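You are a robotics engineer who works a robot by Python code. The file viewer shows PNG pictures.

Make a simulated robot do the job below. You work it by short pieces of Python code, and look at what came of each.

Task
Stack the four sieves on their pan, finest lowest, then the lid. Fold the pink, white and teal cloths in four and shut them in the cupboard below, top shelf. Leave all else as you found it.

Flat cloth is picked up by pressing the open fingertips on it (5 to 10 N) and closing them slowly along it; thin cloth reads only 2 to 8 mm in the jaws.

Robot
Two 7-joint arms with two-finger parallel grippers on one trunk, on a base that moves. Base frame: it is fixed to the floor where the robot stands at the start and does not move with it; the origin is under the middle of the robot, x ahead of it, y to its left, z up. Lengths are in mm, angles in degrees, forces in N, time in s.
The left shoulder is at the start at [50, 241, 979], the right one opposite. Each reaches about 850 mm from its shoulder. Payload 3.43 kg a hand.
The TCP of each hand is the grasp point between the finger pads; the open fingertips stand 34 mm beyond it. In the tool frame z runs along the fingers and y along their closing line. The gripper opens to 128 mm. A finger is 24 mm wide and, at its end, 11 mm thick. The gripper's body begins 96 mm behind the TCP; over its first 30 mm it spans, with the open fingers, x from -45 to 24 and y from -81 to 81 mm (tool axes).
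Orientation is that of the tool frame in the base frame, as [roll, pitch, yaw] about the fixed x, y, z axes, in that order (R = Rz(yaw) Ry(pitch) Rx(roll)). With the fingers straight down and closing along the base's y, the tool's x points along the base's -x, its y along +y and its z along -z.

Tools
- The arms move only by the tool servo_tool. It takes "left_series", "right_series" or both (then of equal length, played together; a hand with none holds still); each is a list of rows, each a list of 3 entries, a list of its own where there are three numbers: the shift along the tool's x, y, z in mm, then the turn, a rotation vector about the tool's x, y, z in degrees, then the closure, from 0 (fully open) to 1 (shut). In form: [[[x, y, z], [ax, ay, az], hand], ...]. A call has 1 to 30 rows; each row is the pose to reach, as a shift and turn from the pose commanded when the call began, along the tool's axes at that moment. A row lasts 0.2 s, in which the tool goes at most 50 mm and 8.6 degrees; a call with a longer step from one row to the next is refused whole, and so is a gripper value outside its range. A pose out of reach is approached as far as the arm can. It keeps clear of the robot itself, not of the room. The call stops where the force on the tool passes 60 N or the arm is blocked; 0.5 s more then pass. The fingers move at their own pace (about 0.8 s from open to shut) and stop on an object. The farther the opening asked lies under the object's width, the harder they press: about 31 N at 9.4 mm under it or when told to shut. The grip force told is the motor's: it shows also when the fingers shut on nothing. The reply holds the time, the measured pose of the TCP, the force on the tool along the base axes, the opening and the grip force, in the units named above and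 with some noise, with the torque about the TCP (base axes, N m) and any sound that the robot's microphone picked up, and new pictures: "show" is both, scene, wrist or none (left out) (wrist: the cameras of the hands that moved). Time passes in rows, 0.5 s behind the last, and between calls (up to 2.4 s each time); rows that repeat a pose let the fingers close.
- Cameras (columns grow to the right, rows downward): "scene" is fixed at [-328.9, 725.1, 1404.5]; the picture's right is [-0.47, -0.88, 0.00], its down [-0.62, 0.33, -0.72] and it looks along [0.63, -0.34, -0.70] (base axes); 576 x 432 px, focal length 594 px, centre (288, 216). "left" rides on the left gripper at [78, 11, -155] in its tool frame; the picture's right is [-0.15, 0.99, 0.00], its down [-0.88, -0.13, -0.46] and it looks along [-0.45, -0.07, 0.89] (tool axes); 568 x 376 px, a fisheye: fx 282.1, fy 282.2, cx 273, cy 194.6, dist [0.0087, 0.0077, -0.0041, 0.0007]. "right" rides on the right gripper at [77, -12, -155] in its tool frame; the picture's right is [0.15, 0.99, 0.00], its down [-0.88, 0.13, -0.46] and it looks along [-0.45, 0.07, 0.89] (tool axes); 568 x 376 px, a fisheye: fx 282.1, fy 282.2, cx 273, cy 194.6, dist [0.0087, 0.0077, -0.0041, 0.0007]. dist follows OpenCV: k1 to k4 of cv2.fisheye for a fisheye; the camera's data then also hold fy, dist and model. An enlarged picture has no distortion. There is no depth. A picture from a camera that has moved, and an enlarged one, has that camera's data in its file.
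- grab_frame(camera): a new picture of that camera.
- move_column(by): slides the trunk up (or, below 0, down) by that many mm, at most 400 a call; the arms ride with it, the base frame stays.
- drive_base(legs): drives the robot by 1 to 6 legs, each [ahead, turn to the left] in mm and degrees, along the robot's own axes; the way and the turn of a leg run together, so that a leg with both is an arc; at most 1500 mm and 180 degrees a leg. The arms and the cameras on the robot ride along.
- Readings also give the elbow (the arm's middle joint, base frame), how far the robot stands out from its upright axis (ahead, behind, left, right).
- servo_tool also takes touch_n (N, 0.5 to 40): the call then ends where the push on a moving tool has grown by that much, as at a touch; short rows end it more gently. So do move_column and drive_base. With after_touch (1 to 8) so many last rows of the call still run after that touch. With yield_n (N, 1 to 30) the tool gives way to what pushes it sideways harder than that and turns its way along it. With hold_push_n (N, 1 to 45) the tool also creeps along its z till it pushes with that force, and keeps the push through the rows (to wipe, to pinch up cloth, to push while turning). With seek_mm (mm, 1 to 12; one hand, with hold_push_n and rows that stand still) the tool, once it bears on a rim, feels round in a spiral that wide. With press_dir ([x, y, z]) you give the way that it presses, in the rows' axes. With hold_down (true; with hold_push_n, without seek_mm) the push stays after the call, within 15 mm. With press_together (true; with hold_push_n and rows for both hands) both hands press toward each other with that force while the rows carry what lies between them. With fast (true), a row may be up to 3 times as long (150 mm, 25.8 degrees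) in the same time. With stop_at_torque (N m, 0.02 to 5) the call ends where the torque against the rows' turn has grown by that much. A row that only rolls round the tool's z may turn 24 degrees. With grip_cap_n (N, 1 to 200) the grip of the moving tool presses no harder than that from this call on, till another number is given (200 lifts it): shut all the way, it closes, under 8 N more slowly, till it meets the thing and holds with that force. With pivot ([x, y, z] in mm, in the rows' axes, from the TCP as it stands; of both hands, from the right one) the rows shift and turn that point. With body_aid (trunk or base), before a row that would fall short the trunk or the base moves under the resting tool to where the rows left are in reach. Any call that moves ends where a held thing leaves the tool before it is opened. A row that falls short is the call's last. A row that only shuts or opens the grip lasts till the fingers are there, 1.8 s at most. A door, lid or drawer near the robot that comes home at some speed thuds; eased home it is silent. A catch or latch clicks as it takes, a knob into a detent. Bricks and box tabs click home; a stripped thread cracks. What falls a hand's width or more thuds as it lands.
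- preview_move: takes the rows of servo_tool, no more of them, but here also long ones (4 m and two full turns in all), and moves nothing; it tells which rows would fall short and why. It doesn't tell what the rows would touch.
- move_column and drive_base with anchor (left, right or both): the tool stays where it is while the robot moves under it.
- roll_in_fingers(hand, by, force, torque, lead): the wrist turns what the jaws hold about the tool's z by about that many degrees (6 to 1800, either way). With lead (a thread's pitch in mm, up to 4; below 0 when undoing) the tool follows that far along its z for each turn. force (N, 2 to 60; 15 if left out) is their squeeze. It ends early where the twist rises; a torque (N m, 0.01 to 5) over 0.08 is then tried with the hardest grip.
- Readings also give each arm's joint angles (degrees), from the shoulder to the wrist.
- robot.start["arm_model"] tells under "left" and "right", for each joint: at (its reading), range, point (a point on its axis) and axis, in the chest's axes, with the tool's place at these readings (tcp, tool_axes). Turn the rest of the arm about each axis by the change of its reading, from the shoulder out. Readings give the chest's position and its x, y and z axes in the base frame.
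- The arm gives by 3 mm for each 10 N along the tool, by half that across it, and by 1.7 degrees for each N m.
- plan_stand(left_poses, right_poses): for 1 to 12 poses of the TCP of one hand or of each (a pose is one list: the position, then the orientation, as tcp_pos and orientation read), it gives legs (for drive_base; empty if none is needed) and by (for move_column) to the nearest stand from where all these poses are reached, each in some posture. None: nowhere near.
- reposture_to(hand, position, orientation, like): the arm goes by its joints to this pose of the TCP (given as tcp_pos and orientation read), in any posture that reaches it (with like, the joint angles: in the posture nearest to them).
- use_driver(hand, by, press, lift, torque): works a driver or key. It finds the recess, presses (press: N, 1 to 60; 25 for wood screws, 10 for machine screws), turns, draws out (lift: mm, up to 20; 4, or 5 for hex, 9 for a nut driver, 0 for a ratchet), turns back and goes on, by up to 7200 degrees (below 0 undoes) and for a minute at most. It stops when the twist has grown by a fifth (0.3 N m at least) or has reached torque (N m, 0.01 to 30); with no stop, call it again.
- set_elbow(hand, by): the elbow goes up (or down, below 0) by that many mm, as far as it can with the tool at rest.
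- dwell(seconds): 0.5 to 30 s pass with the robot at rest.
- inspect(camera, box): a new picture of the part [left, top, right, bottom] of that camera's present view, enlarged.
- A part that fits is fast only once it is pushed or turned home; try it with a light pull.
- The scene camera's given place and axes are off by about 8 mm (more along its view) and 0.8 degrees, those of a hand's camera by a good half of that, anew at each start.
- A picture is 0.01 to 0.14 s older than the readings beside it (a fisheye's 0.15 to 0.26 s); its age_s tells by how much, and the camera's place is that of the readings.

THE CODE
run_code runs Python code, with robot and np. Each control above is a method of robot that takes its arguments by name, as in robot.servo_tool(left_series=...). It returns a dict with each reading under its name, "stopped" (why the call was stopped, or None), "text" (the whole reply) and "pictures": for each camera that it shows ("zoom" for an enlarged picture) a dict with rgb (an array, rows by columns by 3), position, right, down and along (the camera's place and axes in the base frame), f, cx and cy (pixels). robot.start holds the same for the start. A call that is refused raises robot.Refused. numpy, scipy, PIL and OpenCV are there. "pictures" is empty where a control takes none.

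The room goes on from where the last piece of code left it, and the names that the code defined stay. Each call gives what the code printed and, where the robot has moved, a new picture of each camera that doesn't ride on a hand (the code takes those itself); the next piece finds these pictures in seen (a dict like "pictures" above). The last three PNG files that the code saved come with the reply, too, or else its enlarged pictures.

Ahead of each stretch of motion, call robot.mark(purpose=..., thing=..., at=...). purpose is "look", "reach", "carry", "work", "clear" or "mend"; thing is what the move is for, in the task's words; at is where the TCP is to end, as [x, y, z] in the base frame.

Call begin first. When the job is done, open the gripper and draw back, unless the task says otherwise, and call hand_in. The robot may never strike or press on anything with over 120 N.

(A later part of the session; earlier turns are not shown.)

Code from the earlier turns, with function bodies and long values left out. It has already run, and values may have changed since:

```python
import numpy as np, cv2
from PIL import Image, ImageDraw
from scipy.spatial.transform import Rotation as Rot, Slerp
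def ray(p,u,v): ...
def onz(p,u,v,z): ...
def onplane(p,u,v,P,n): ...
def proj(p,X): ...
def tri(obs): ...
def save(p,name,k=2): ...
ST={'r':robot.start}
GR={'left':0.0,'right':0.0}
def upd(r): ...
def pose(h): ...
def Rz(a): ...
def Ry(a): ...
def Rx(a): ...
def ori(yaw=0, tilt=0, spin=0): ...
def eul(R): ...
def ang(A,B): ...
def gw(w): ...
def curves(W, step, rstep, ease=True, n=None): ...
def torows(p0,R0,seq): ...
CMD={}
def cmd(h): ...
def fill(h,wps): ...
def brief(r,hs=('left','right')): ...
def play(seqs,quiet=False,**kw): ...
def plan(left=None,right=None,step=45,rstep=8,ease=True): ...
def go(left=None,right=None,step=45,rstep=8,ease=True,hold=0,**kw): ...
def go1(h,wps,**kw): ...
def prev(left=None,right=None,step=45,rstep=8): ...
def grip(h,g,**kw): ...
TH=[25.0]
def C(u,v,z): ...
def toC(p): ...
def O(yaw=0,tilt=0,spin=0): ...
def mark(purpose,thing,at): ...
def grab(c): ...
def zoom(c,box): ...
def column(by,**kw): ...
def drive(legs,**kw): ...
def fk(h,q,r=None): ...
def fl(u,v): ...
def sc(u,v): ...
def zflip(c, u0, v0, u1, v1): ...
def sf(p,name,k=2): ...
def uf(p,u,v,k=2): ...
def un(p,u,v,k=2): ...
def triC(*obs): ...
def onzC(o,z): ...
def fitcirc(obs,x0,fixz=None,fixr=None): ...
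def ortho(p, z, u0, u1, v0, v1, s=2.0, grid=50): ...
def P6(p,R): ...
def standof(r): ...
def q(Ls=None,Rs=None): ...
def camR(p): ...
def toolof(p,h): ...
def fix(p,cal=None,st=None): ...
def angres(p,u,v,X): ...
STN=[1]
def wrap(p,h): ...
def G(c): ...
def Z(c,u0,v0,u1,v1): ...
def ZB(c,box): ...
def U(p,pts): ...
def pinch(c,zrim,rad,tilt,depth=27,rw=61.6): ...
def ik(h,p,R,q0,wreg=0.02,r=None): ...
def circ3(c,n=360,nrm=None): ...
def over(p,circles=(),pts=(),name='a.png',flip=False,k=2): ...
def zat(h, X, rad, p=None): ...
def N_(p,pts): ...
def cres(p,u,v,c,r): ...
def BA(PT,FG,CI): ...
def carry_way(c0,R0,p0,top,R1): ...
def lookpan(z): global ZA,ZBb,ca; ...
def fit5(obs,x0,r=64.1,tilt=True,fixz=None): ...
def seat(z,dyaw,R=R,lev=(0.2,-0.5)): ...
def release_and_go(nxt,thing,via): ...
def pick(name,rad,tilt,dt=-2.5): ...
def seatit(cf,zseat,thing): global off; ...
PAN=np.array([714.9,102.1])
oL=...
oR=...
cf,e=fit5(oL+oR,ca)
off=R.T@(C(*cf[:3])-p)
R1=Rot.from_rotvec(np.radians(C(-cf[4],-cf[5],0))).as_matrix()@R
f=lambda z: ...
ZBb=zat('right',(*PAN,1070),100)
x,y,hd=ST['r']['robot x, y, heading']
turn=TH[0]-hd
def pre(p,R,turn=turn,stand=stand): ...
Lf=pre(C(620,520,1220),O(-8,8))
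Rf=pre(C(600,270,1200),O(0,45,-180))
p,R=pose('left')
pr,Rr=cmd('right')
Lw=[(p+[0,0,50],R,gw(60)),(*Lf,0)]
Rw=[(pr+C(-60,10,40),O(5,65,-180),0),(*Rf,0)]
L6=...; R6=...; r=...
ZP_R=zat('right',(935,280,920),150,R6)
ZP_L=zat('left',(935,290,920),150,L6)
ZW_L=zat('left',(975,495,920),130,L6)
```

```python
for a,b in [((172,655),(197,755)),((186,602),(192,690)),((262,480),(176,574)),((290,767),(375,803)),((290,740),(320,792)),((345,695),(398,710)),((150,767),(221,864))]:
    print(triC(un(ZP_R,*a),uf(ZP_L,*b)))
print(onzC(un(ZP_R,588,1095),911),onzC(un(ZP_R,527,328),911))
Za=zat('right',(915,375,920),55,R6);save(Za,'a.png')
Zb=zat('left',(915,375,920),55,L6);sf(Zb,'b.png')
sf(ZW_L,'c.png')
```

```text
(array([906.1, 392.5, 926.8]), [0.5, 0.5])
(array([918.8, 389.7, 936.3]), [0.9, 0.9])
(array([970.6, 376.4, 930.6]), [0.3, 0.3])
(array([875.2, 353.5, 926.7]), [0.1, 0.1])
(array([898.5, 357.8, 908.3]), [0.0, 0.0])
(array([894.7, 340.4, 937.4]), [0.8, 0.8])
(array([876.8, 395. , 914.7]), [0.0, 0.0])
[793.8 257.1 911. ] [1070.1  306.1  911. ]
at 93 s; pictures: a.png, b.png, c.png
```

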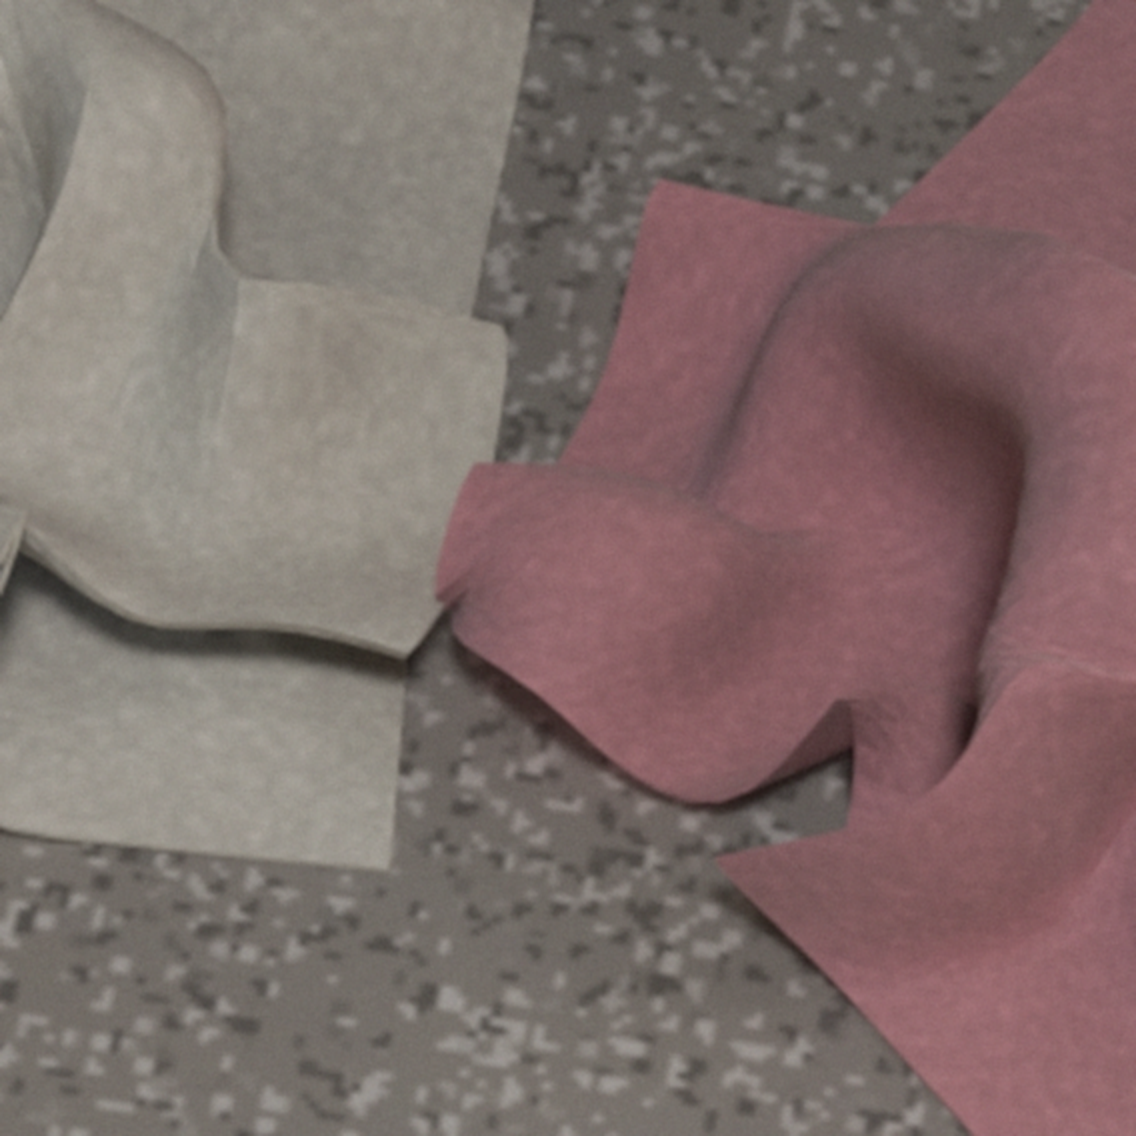

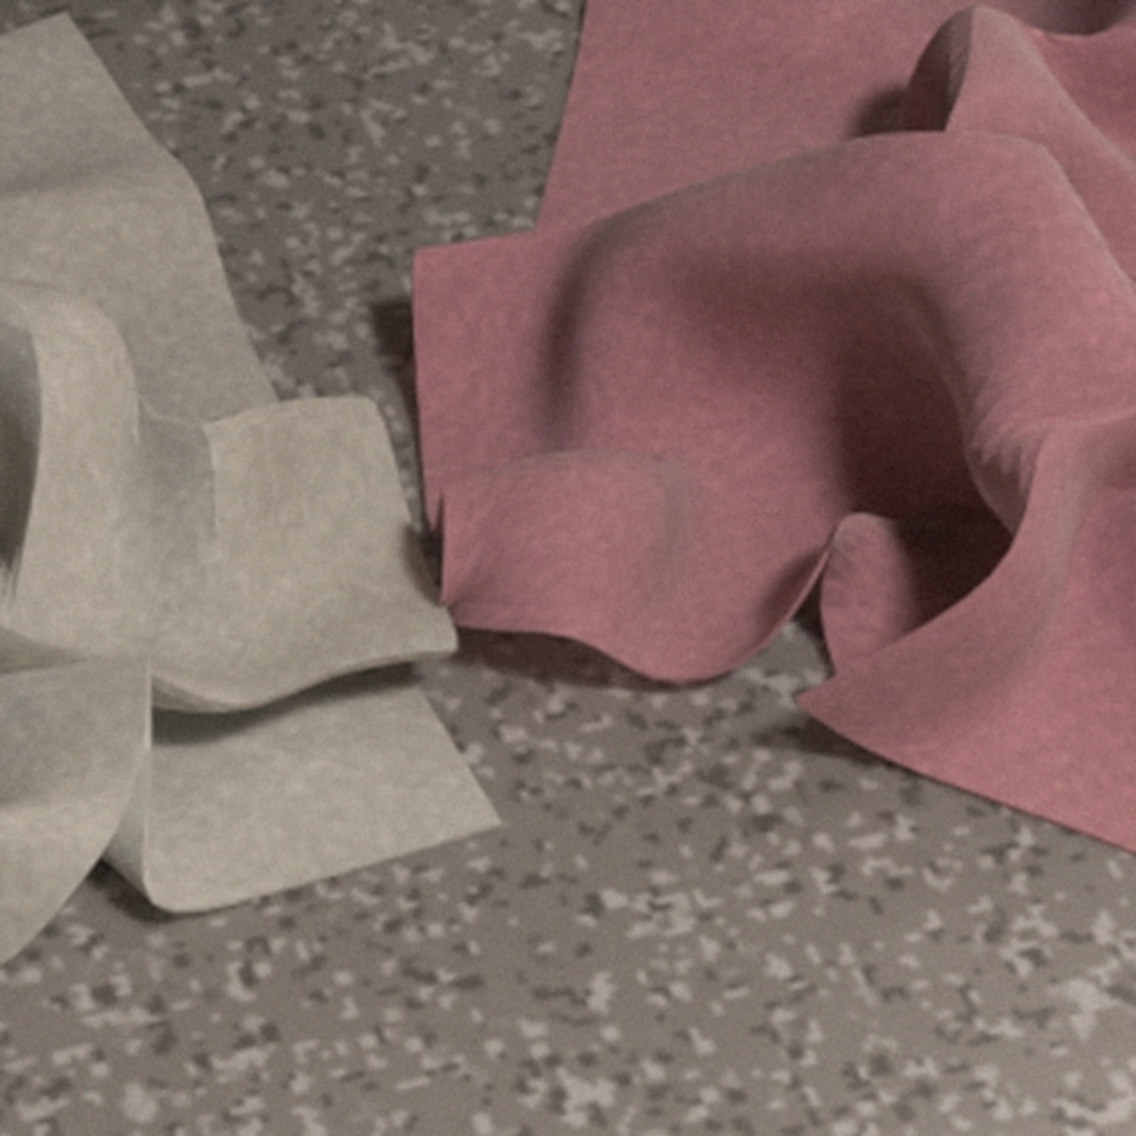

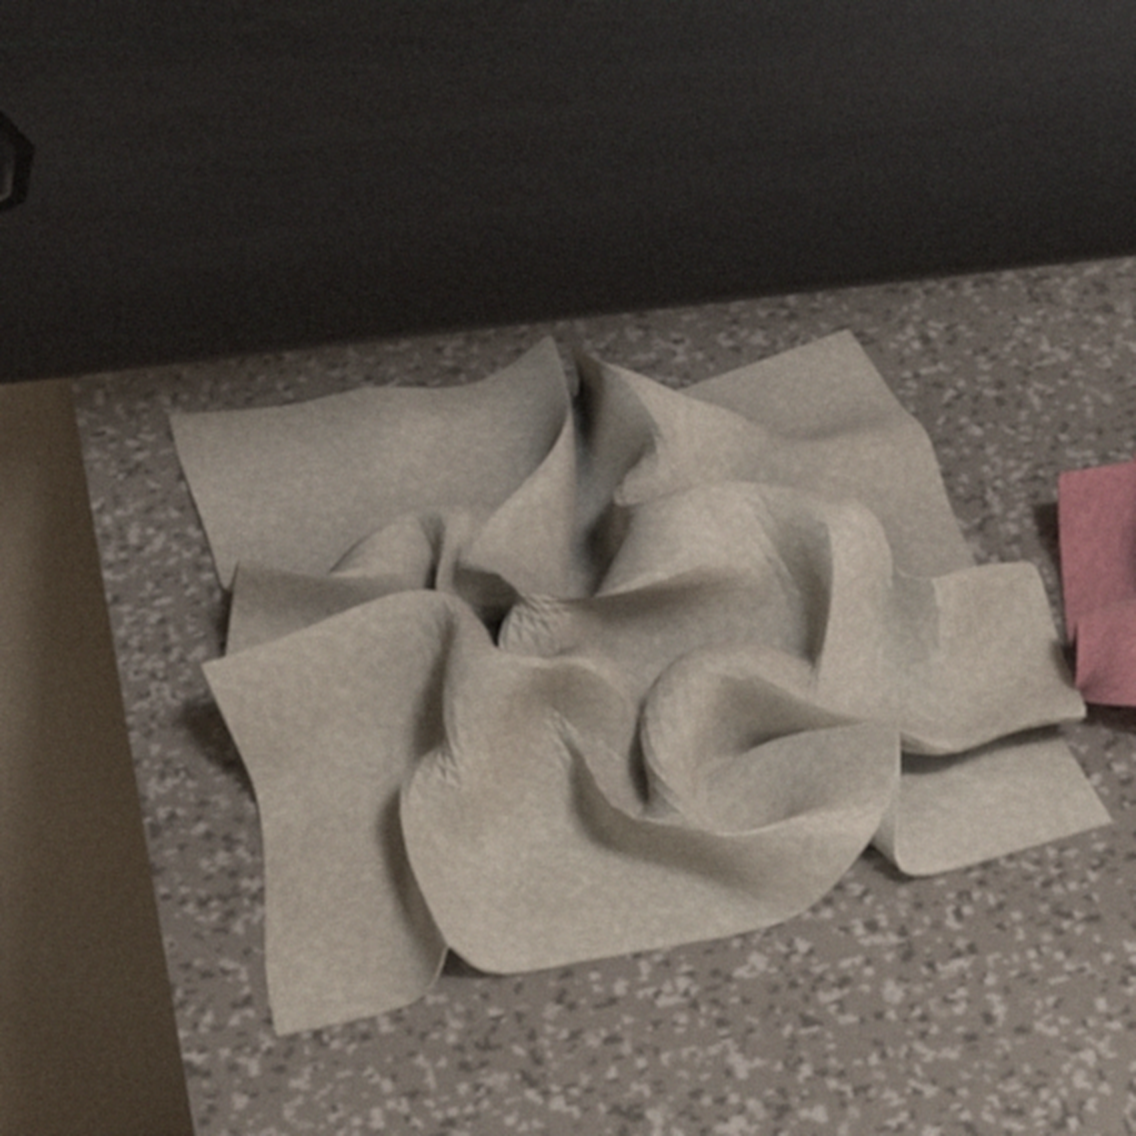

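```python
ZC=910.7
def tipat(u,v,z,R):
    # TCP such that the lowest edge of the fingertips is at (u,v,z)
    x=R[:,0];s=0 if abs(x[2])<0.03 else -np.sign(x[2])
    return C(u,v,z)-34*R[:,2]-12*s*x
def T(u,v,h,R,w=None): return (tipat(u,v,ZC+h,R),R,None if w is None else gw(w))
print(triC(uf(ZW_L,277,1033),un(R6,252,178)),onzC(uf(ZW_L,277,1033),912),onzC(uf(ZW_L,1112,822),912))
RL=O(-15,25);RR=O(10,25,-180)
Lw=[T(790,560,150,O(-12,18),40),T(885,574,18,RL,2)];Rw=[T(770,350,160,O(5,33,-180),40),T(885,412,18,RR,2)]
r=prev(left=Lw,right=Rw)
if 'every row' in r['text']:
    mark('reach','white cloth',Lw[-1][0])
    r=go(left=Lw,right=Rw)
    L7=G('left');R7=G('right');sf(L7,'l.png');sf(R7,'r.png')
```

```text
(array([873.2, 585.7, 915.3]), [0.8, 0.8]) [874.8 585.8 912. ] [878.4 394.2 912. ]
11 rows: every row is in reach
  left uvz [881.1 575.1 964.1] ori [180.0, 25.1, -169.8] F [1.3, 0.0, -1.3] w 0.0 gf 24.5 q [87, 18, -95, 62, 77, -61, 33] elb [ 556.  793. 1212.]
  right uvz [882.9 411.4 964.6] ori [179.8, -24.9, 35.0] F [2.4, -2.3, 2.2] w 0.0 gf 24.1 q [80, 11, -81, 58, -117, 71, 39] elb [ 565.  190. 1178.]
  > left joints allow a turn about the tool's z of: [200.0, -140.0]
  > right joints allow a turn about the tool's z of: [140.0, -210.0]
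at 97 s; pictures: scene, l.png, r.png
```

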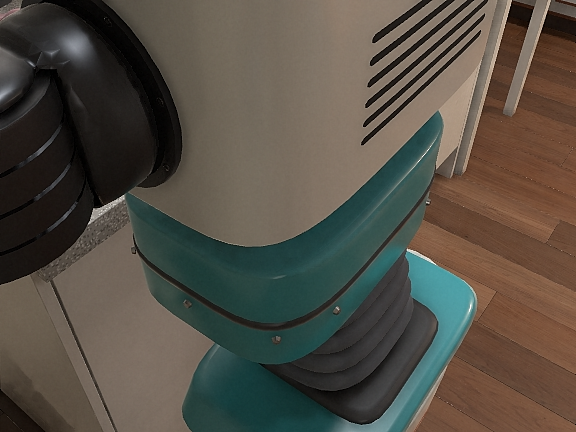

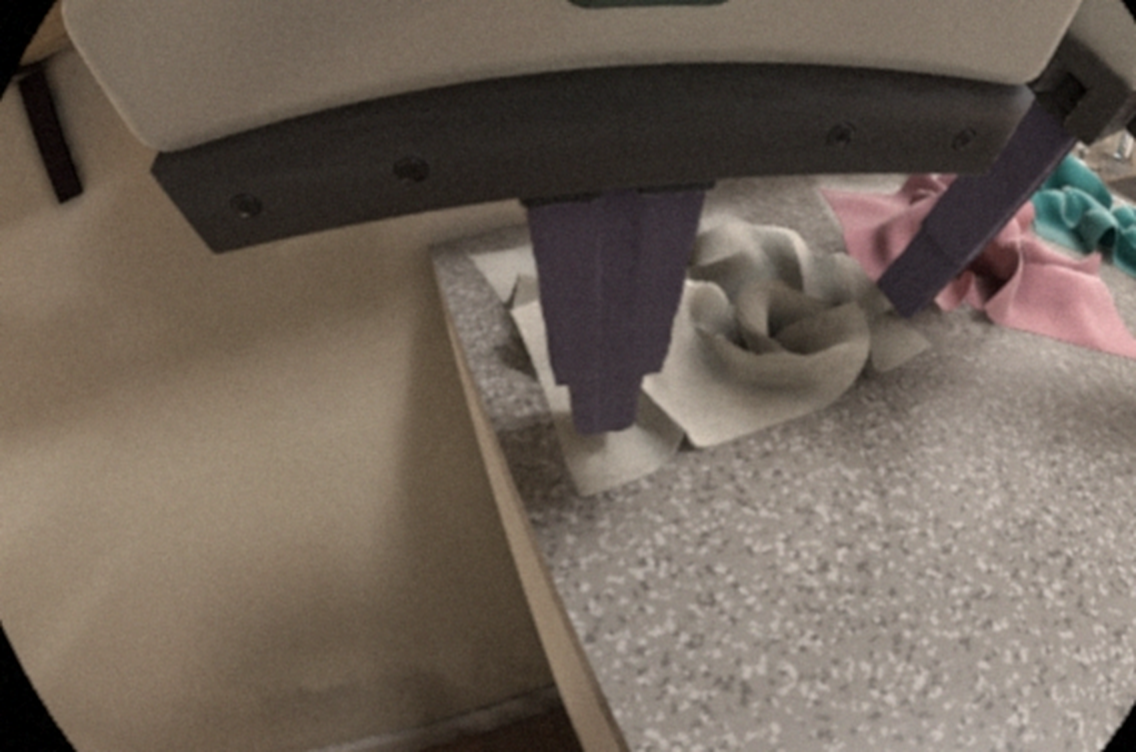

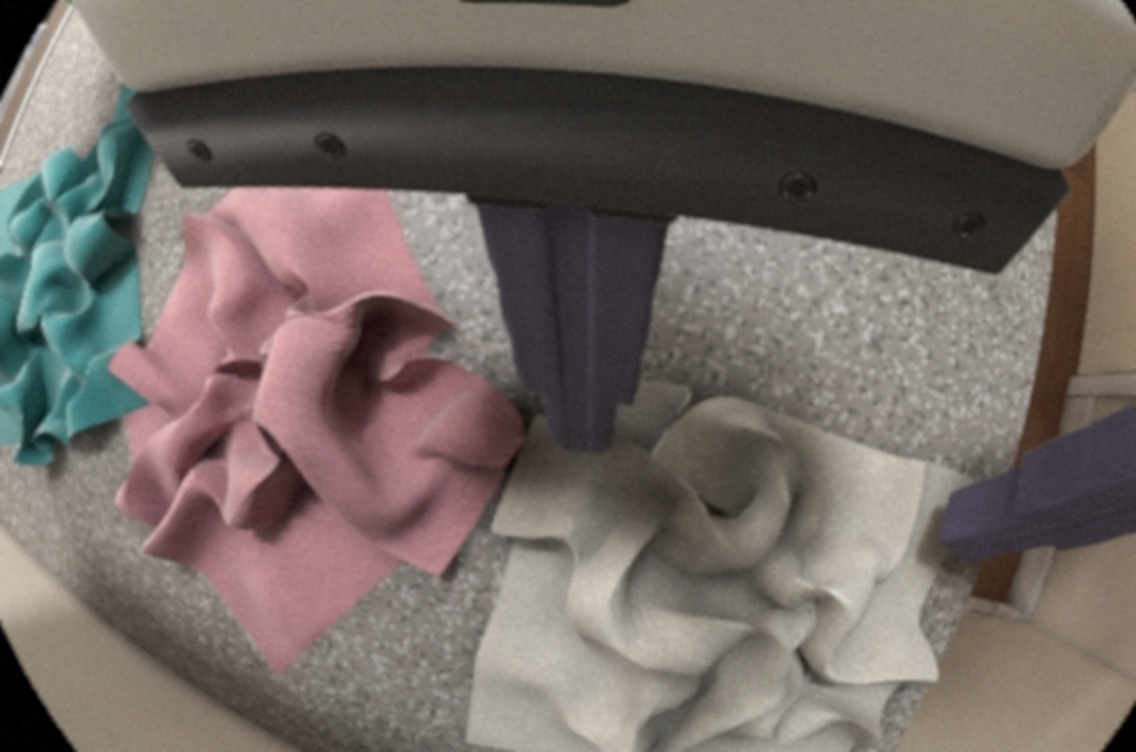

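```python
mark('work','white cloth',T(700,578,2,RL)[0])
r=go(left=[T(886,574,2,RL,0)],right=[T(886,411,2,RR,0)],step=8)
S=plan(left=[T(700,578,2,RL,0)],right=[T(700,325,2,RR,0)],step=20)
for h in S: S[h]=[(*cmd(h),1.0)]*3+S[h]
r=play(S,hold_push_n=5)
L7=G('left');R7=G('right');sf(L7,'l.png');save(R7,'r.png')
```

```text
left uvz [882.7 575.5 948.8] ori [180.0, 25.1, -169.8] F [1.1, -0.9, -0.3] w 0.0 gf 24.1 q [85, 18, -95, 61, 76, -60, 33] elb [ 556.  791. 1204.]
  right uvz [883.7 410.8 948.6] ori [179.8, -25.0, 35.0] F [2.3, -2.1, 3.5] w 0.0 gf 24.5 q [78, 11, -81, 57, -118, 69, 39] elb [ 564.  192. 1171.]
  > left joints allow a turn about the tool's z of: [200.0, -140.0]
  > right joints allow a turn about the tool's z of: [140.0, -210.0]
  off target left [14.6  1.2 -1.3] 2.7
  off target right [ 9.5  9.4 -2.2] 2.4
  left uvz [710.4 573.8 947.3] ori [-179.8, 27.7, -169.8] F [6.7, 3.1, 28.2] w 0.0 gf 24.3 q [84, 37, -97, 112, 56, -69, 66] elb [ 514.  885. 1200.]
  right uvz [709.1 328.9 946.4] ori [-179.7, -27.4, 34.9] F [6.5, 3.1, 29.1] w 0.0 gf 24.5 q [71, 43, -82, 115, -128, 77, 63] elb [ 489.   31. 1156.]
  > left joints allow a turn about the tool's z of: [260.0, -170.0]
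  > right joints allow a turn about the tool's z of: [150.0, -260.0]
at 101 s; pictures: scene, l.png, r.png
```

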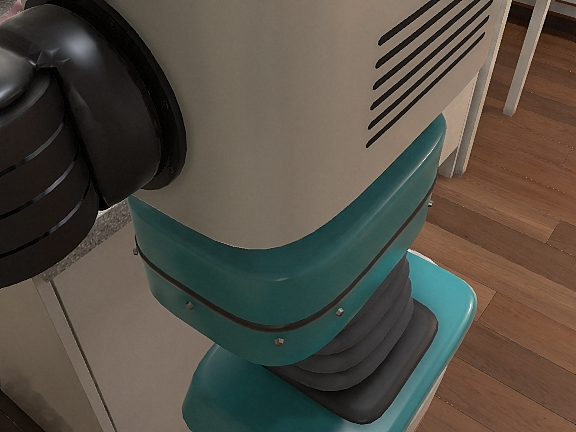

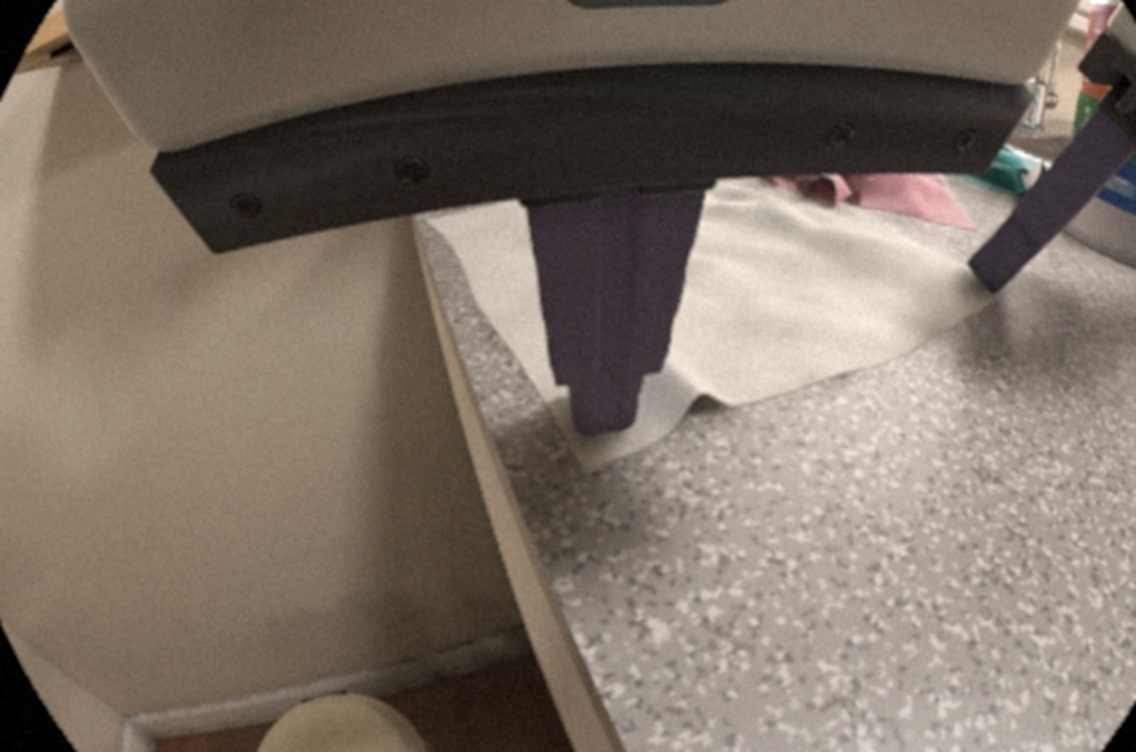

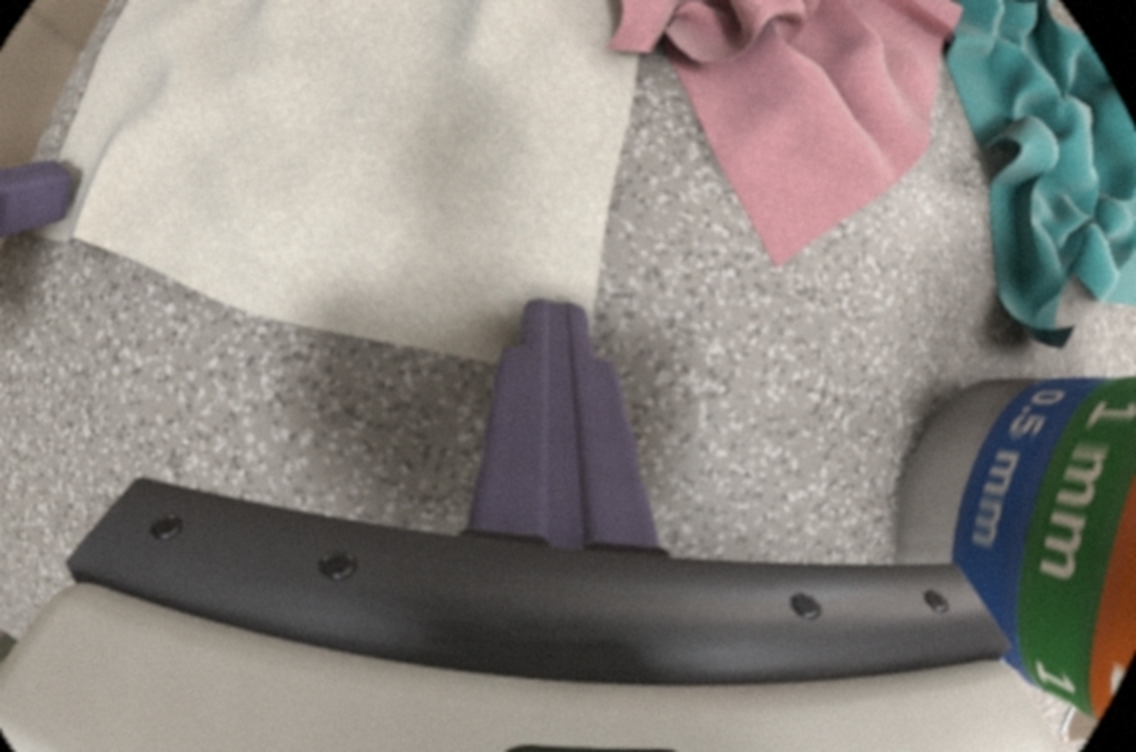

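```python
print(ST['r']['chest position'],ST['r']['trunk travel left (down, up)'],ST['r']['left_moment'],ST['r']['right_moment']);print(ST['r']['text'])
Za=ZB('right',[0,0,330,200]);save(Za,'a.png')
Zb=ZB('right',[130,0,330,40]);
Zc=ZB('right',[20,0,320,10])
print([ (z['f'],z['cx'],z['cy']) for z in (Za,Zb,Zc)])
Image.fromarray(ortho(Zc,912,640,1120,200,640,s=2)).save('b.png')
```

```text
[-12.5, 512.9, 1228.0] [-399.0, 2.0] [0.0, -0.25, -0.06] [0.17, 0.54, 0.12]
time: 101.3
left_tcp_pos: [401.3, 820.3, 947.3]
left_orientation: [-179.8, 27.7, -169.8]
left_wrist_force: [6.7, 3.1, 28.2]
left_moment: [0.0, -0.25, -0.06]
left_gripper_width: 0.0
left_finger_force: 24.3
left_joint angles: [84.2, 37.1, -97.1, 112.0, 56.5, -69.4, 66.9]
left_elbow: [92.0, 1019.0, 1200.0]
right_tcp_pos: [503.7, 597.8, 946.4]
right_orientation: [-179.7, -27.4, 34.9]
right_wrist_force: [6.5, 3.1, 29.1]
right_moment: [0.17, 0.54, 0.12]
right_gripper_width: 0.0
right_finger_force: 24.5
right_joint angles: [71.8, 43.6, -82.8, 115.0, -128.1, 77.5, 63.5]
right_elbow: [430.0, 235.0, 1156.0]
left joints allow a turn about the tool's z of: [260.0, -170.0]
right joints allow a turn about the tool's z of: [150.0, -260.0]
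trunk travel left (down, up): [-399.0, 2.0]
robot x, y, heading: [-6.8, 517.4, 25.4]
stands out: [530.0, 280.0, 470.0, 500.0]
chest position: [-12.5, 512.9, 1228.0]
chest axes: [[0.9031, 0.4294, 0.0037], [-0.4294, 0.9031, -0.0003], [-0.0035, -0.0013, 1.0]]
[(237.8, 509.8, 509.8), (620.1, 416.5, 757.3), (314.0, 505.0, 599.0)]
at 101 s; pictures: a.png, b.png
```

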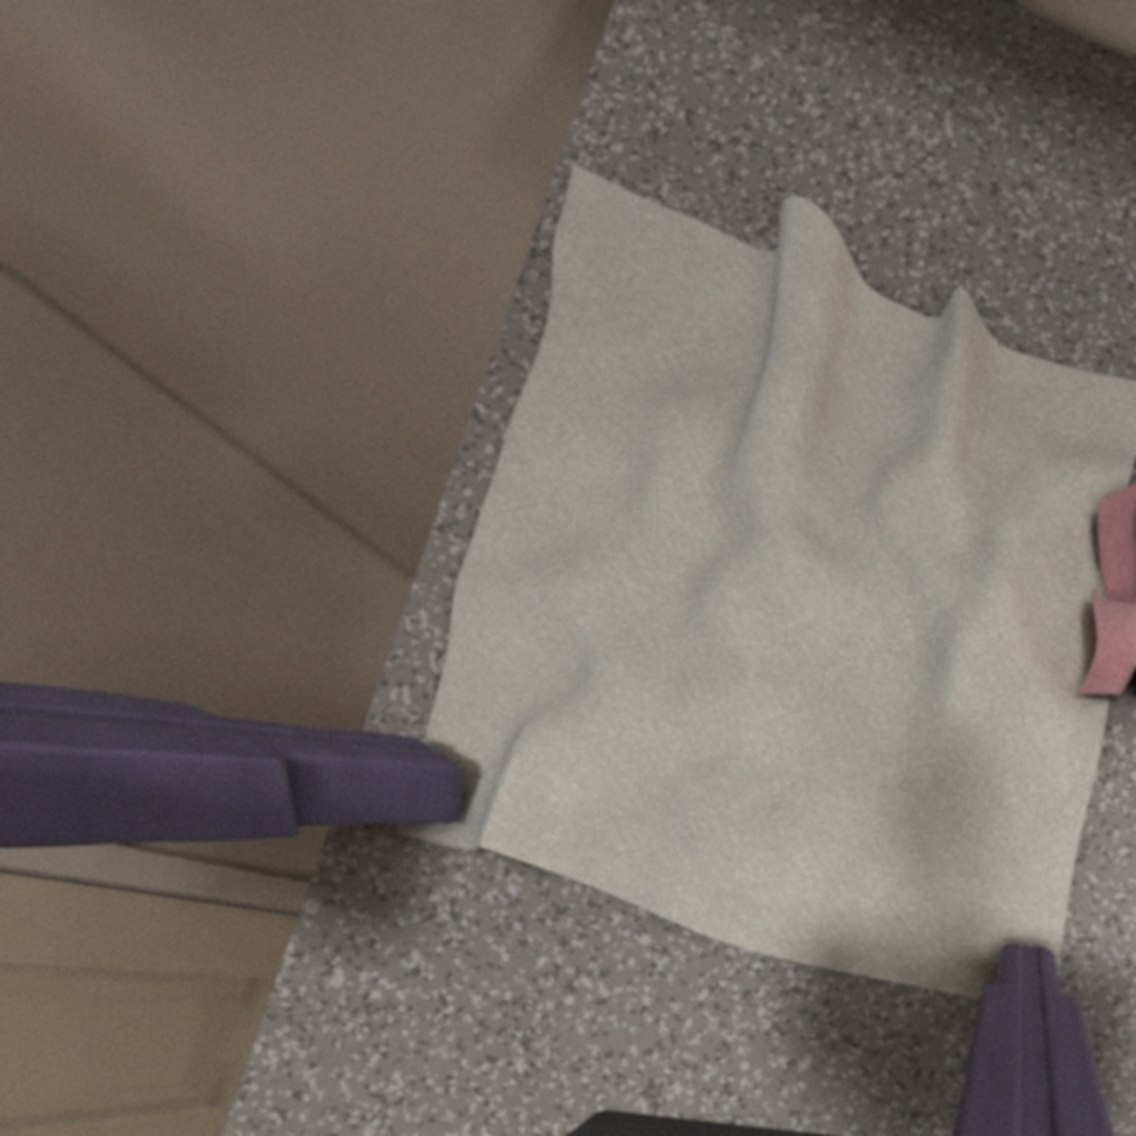

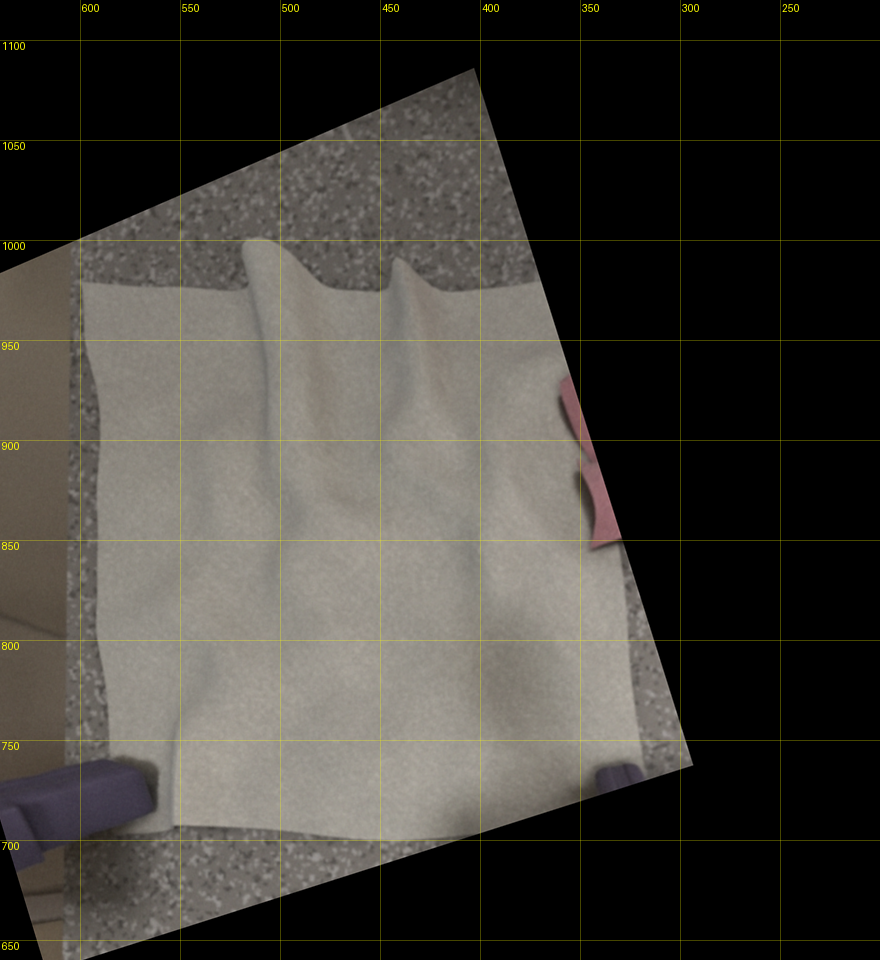

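```python
r=robot.grab_frame(camera='left');print(r['text'])
```

```text
taken
at 101 s; pictures: none, as the robot has not moved
```

```python
CMD['left']=T(700,578,2,RL)[:2];CMD['right']=T(700,325,2,RR)[:2]
RL2=O(-15,4);RR2=O(10,4,-180)
mark('work','white cloth',T(526,572,2,RL2)[0])
S=plan(left=[T(660,578,2,O(-15,6),0),T(520,574,2,RL2,0)],right=[T(660,320,2,O(10,6,-180),0),T(520,308,2,RR2,0)],step=20,rstep=5)
for h in S: S[h]=[(*cmd(h),1.0)]*1+S[h]
r=play(S,hold_push_n=4)
print(r['chest position'],r['chest axes'])
Za=ZB('right',[0,0,360,200]);Image.fromarray(ortho(Za,912,470,950,180,640,s=2)).save('b.png')
R7=G('right');save(R7,'r.png')
```

```text
left uvz [534.2 568.8 946.4] ori [-179.9, 4.5, -170.2] F [4.0, -1.3, 7.9] w 0.0 gf 23.9 q [84, 34, -94, 129, 77, -86, 79] elb [ 520.  874. 1200.]
  right uvz [534.  311.5 945.9] ori [-179.6, -4.5, 34.9] F [3.2, 2.0, 8.7] w 0.0 gf 24.1 q [70, 48, -80, 134, -106, 93, 74] elb [ 470.   10. 1159.]
  > left joints allow a turn about the tool's z of: [250.0, -100.0]
  > right joints allow a turn about the tool's z of: [100.0, -250.0]
[-9.7, 513.9, 1228.1] [[0.9031, 0.4293, 0.0005], [-0.4293, 0.9031, 0.0], [-0.0004, -0.0002, 1.0]]
at 105 s; pictures: scene, b.png, r.png
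```

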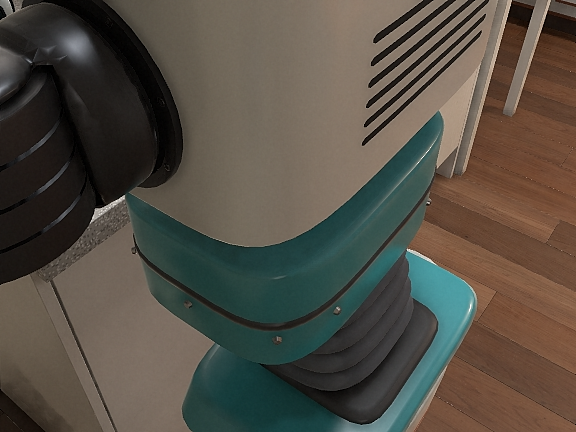

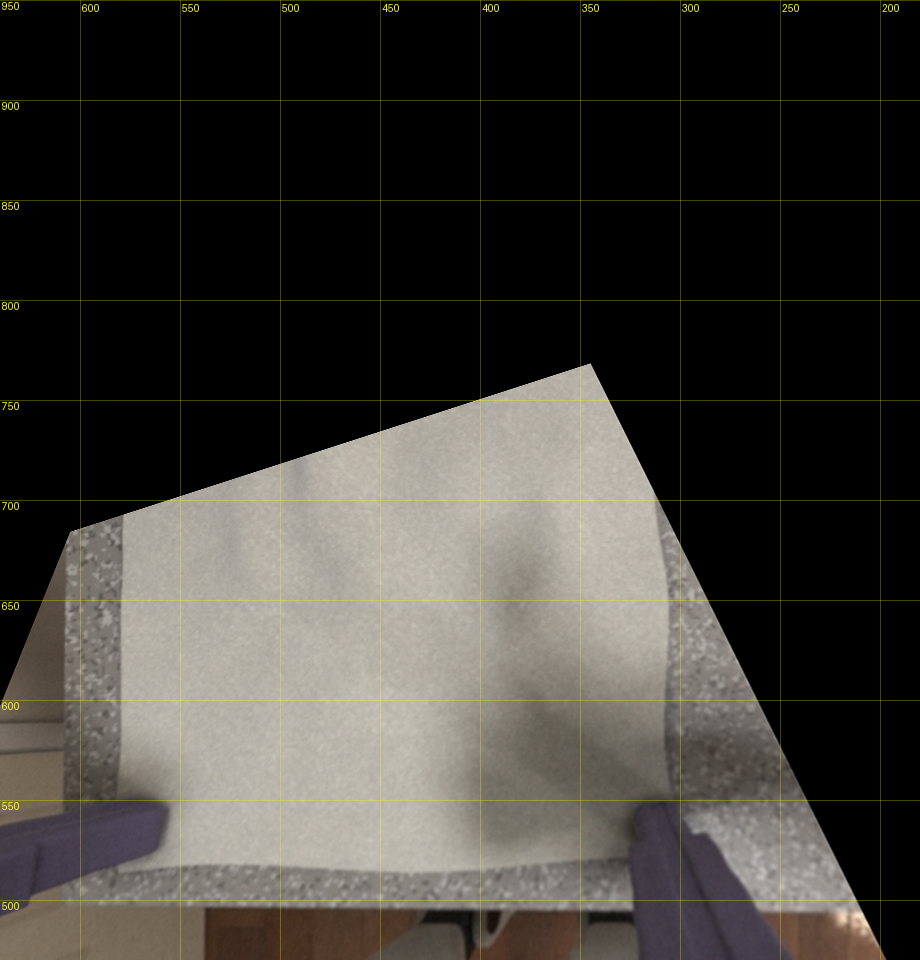

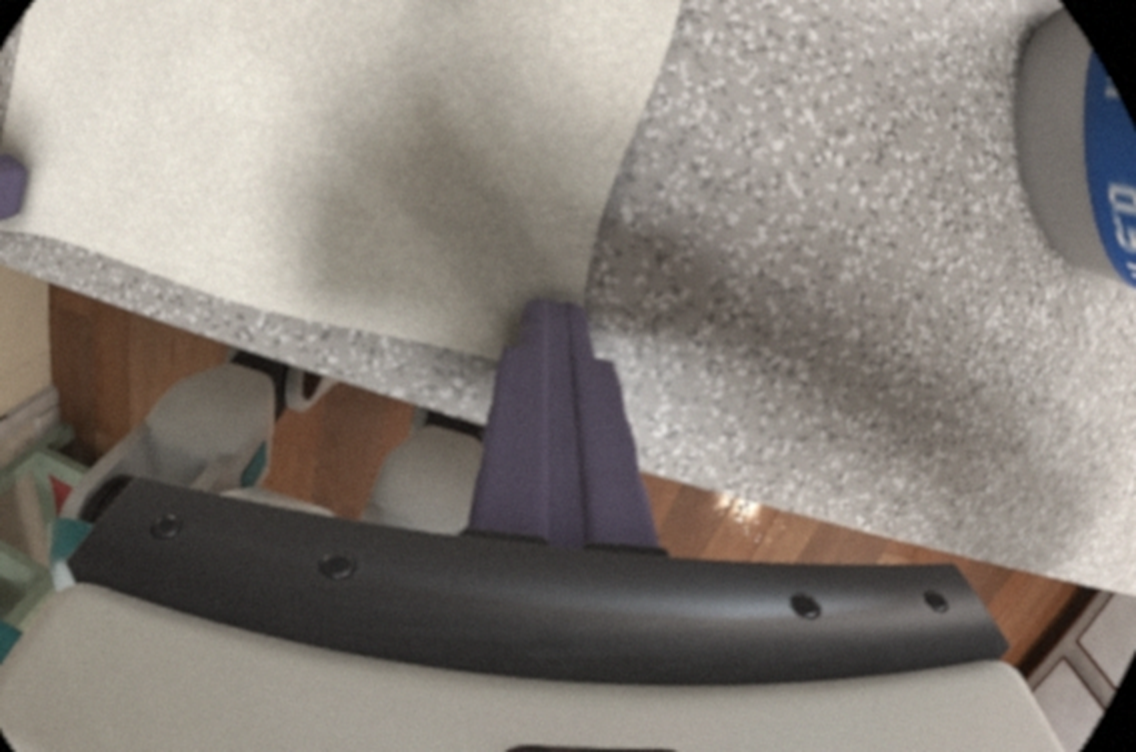

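```python
RV=O(-90,0)
def H(u,v,h,R=None,w=None):
    R=RV if R is None else R
    return (C(u,v,ZC+h)-34*R[:,2],R,None if w is None else gw(w))
def mosaic(pics,u0,u1,v0,v1,z=912,s=2.0,name='m.png',pts=()):
    out=None
    for p in pics:
        im=ortho(p,z,u0,u1,v0,v1,s=s,grid=0)
        Uu=np.arange(u1,u0,-1/s);V=np.arange(v1,v0,-1/s);UU,VV=np.meshgrid(Uu,V,indexing='ij')
        front=((np.stack([UU,VV,UU*0+z],-1)@Rz(TH[0]).T-p['position'])@p['along'])>10
        m=(im.sum(2)>0)&front;m=cv2.erode(m.astype(np.uint8),np.ones((5,5)))>0
        if out is None: out=np.zeros_like(im)
        out[m]=im[m]
    I=Image.fromarray(out);d=ImageDraw.Draw(I,'RGBA')
    for u in range(int(np.ceil(u0/50))*50,int(u1)+1,50):
        y=(u1-u)*s;d.line([0,y,out.shape[1],y],fill=(255,255,0,60));d.text((2,y),str(u),fill=(255,255,0,255))
    for v in range(int(np.ceil(v0/50))*50,int(v1)+1,50):
        x=(v1-v)*s;d.line([x,0,x,out.shape[0]],fill=(255,255,0,60));d.text((x+2,2),str(v),fill=(255,255,0,255))
    for u,v in pts: d.ellipse([(v1-v)*s-3,(u1-u)*s-3,(v1-v)*s+3,(u1-u)*s+3],outline=(255,0,0,255))
    I.save(name);return out
def top(h,u0,u1,v0,v1,z=912,s=2.0,name='m.png',pts=(),n=2):
    p=G(h);pics=[p]
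    for i in range(n):
        for j in range(n):
            a0=u0+(u1-u0)*i/n;a1=u0+(u1-u0)*(i+1)/n;b0=v0+(v1-v0)*j/n;b1=v0+(v1-v0)*(j+1)/n
            q=proj(p,np.array([C(a,b,z) for a in (a0,a1) for b in (b0,b1)]));lo=np.clip(q.min(0),0,[560,368]);hi=np.clip(q.max(0),[8,8],[568,376])
            if (hi-lo).min()>6:
                try: pics.append(ZB(h,[lo[0],lo[1],hi[0],hi[1]]))
                except robot.Refused as e: print(e)
    mosaic(pics,u0,u1,v0,v1,z,s,name,pts);return pics
CMD.clear()
pl,Rl=pose('left');pr,Rr=pose('right')
Lw=[(pl+[0,0,35],Rl,gw(5)),H(760,572,80,w=48)];Rw=[(pr+[0,0,35],Rr,gw(5)),H(760,350,80,w=48)]
r=prev(left=Lw,right=Rw)
if 'every row' in r['text']:
    mark('reach','white cloth',Lw[-1][0])
    r=go(left=Lw,right=Rw)
    top('left',490,900,230,630,s=2.5,name='a.png');top('right',650,1000,100,450,s=2.5,name='b.png')
```

```text
13 rows: every row is in reach
  off target left [-1.7  2.  -6. ] 0.5
  left uvz [ 759.3  574.5 1018.7] ori [-179.6, -0.1, 115.2] F [1.0, -0.2, -1.5] w 48.0 gf 0.0 q [92, 18, -88, 69, 91, -93, -39] elb [ 557.  794. 1240.]
  right uvz [ 760.4  349.2 1019.9] ori [-179.5, 0.5, 115.1] F [2.2, -2.3, 1.8] w 47.7 gf 0.1 q [86, 21, -78, 71, -96, 99, -40] elb [ 557.  136. 1213.]
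  > left joints allow a turn about the tool's z of: [130.0, -210.0]
  > right joints allow a turn about the tool's z of: [210.0, -130.0]
at 109 s; pictures: scene, a.png, b.png
```

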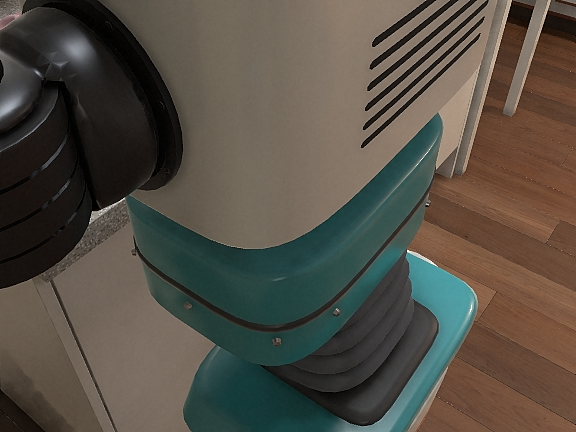

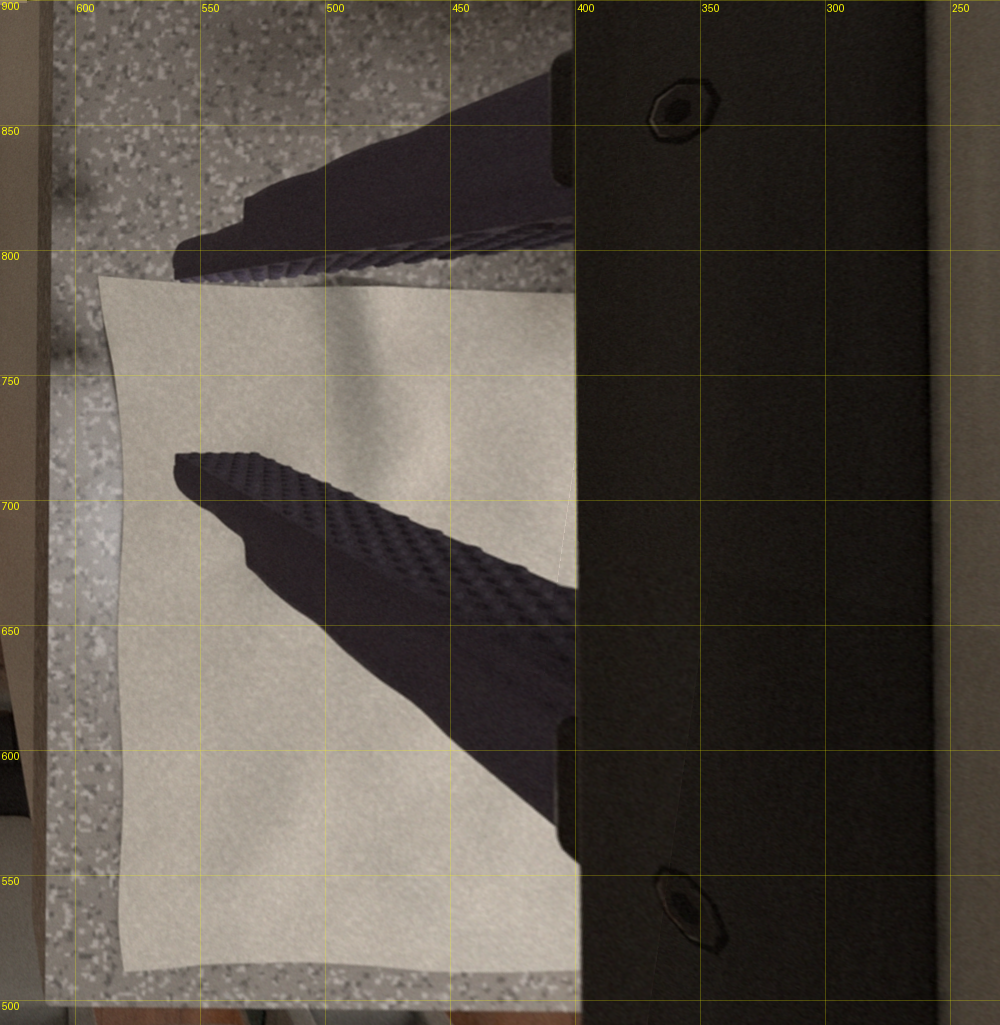

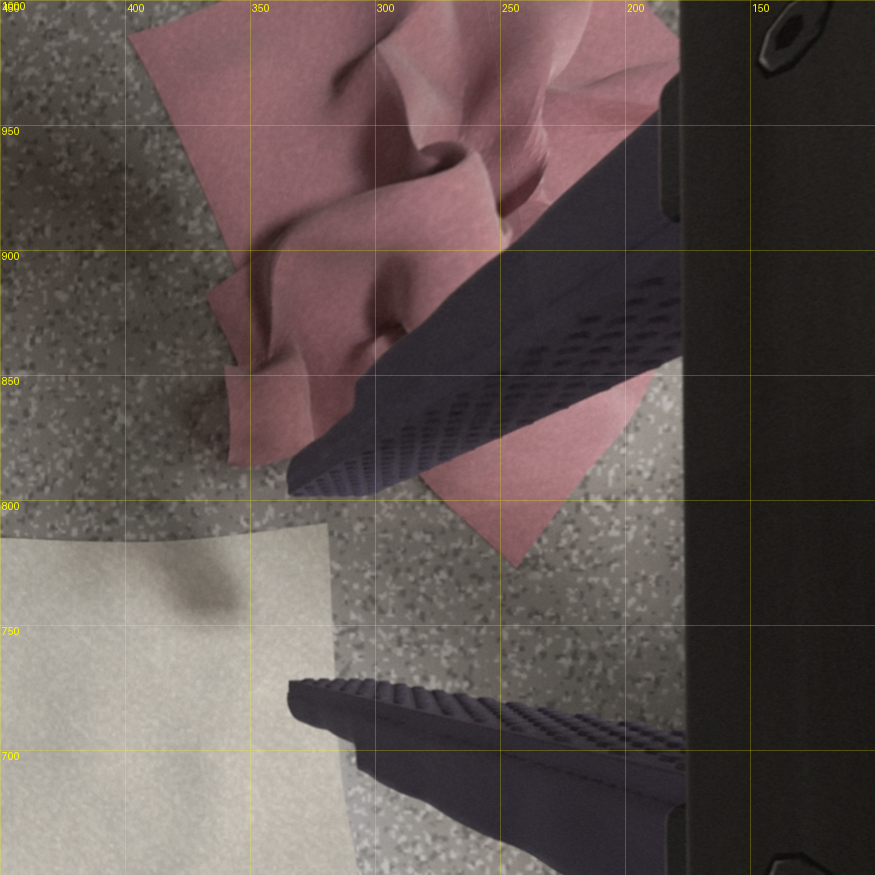

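```python
CMD.clear()
def pinch_down(tg,w,push=7,n=6):
    # tg: {hand:(u,v,R)}
    go(**{h:[H(u,v,14,R,w),H(u,v,2.5,R,w)] for h,(u,v,R) in tg.items()},step=22,quiet=True)
    S={h:[(*cmd(h),gw(w))]*3+[(*cmd(h),gw(w*(1-(i+1)/n))) for i in range(n)]+[(*cmd(h),1.0)]*2 for h in tg}
    keep={h:cmd(h) for h in tg}
    r=play(S,hold_push_n=push)
    return r
mark('reach','white cloth',H(766,577,1)[0])
r=pinch_down({'left':(766,577,RV),'right':(767,332,RV)},42)
Za=zat('left',(766,577,920),60);sf(Za,'a.png',1.5);Zb=zat('right',(767,332,920),60);sf(Zb,'b.png',1.5)
```

```text
left uvz [766.1 576.  946. ] ori [179.9, 0.1, 114.9] F [1.2, -1.3, 7.7] w 2.2 gf 19.5 q [85, 18, -90, 67, 86, -86, -40] elb [ 556.  790. 1200.]
  right uvz [766.8 332.8 945.2] ori [179.8, 0.0, 115.1] F [2.9, -2.4, 5.1] w 2.2 gf 23.2 q [79, 23, -81, 71, -100, 91, -42] elb [ 550.  126. 1178.]
  > left joints allow a turn about the tool's z of: [130.0, -210.0]
  > right joints allow a turn about the tool's z of: [220.0, -130.0]
at 119 s; pictures: scene, a.png, b.png
```

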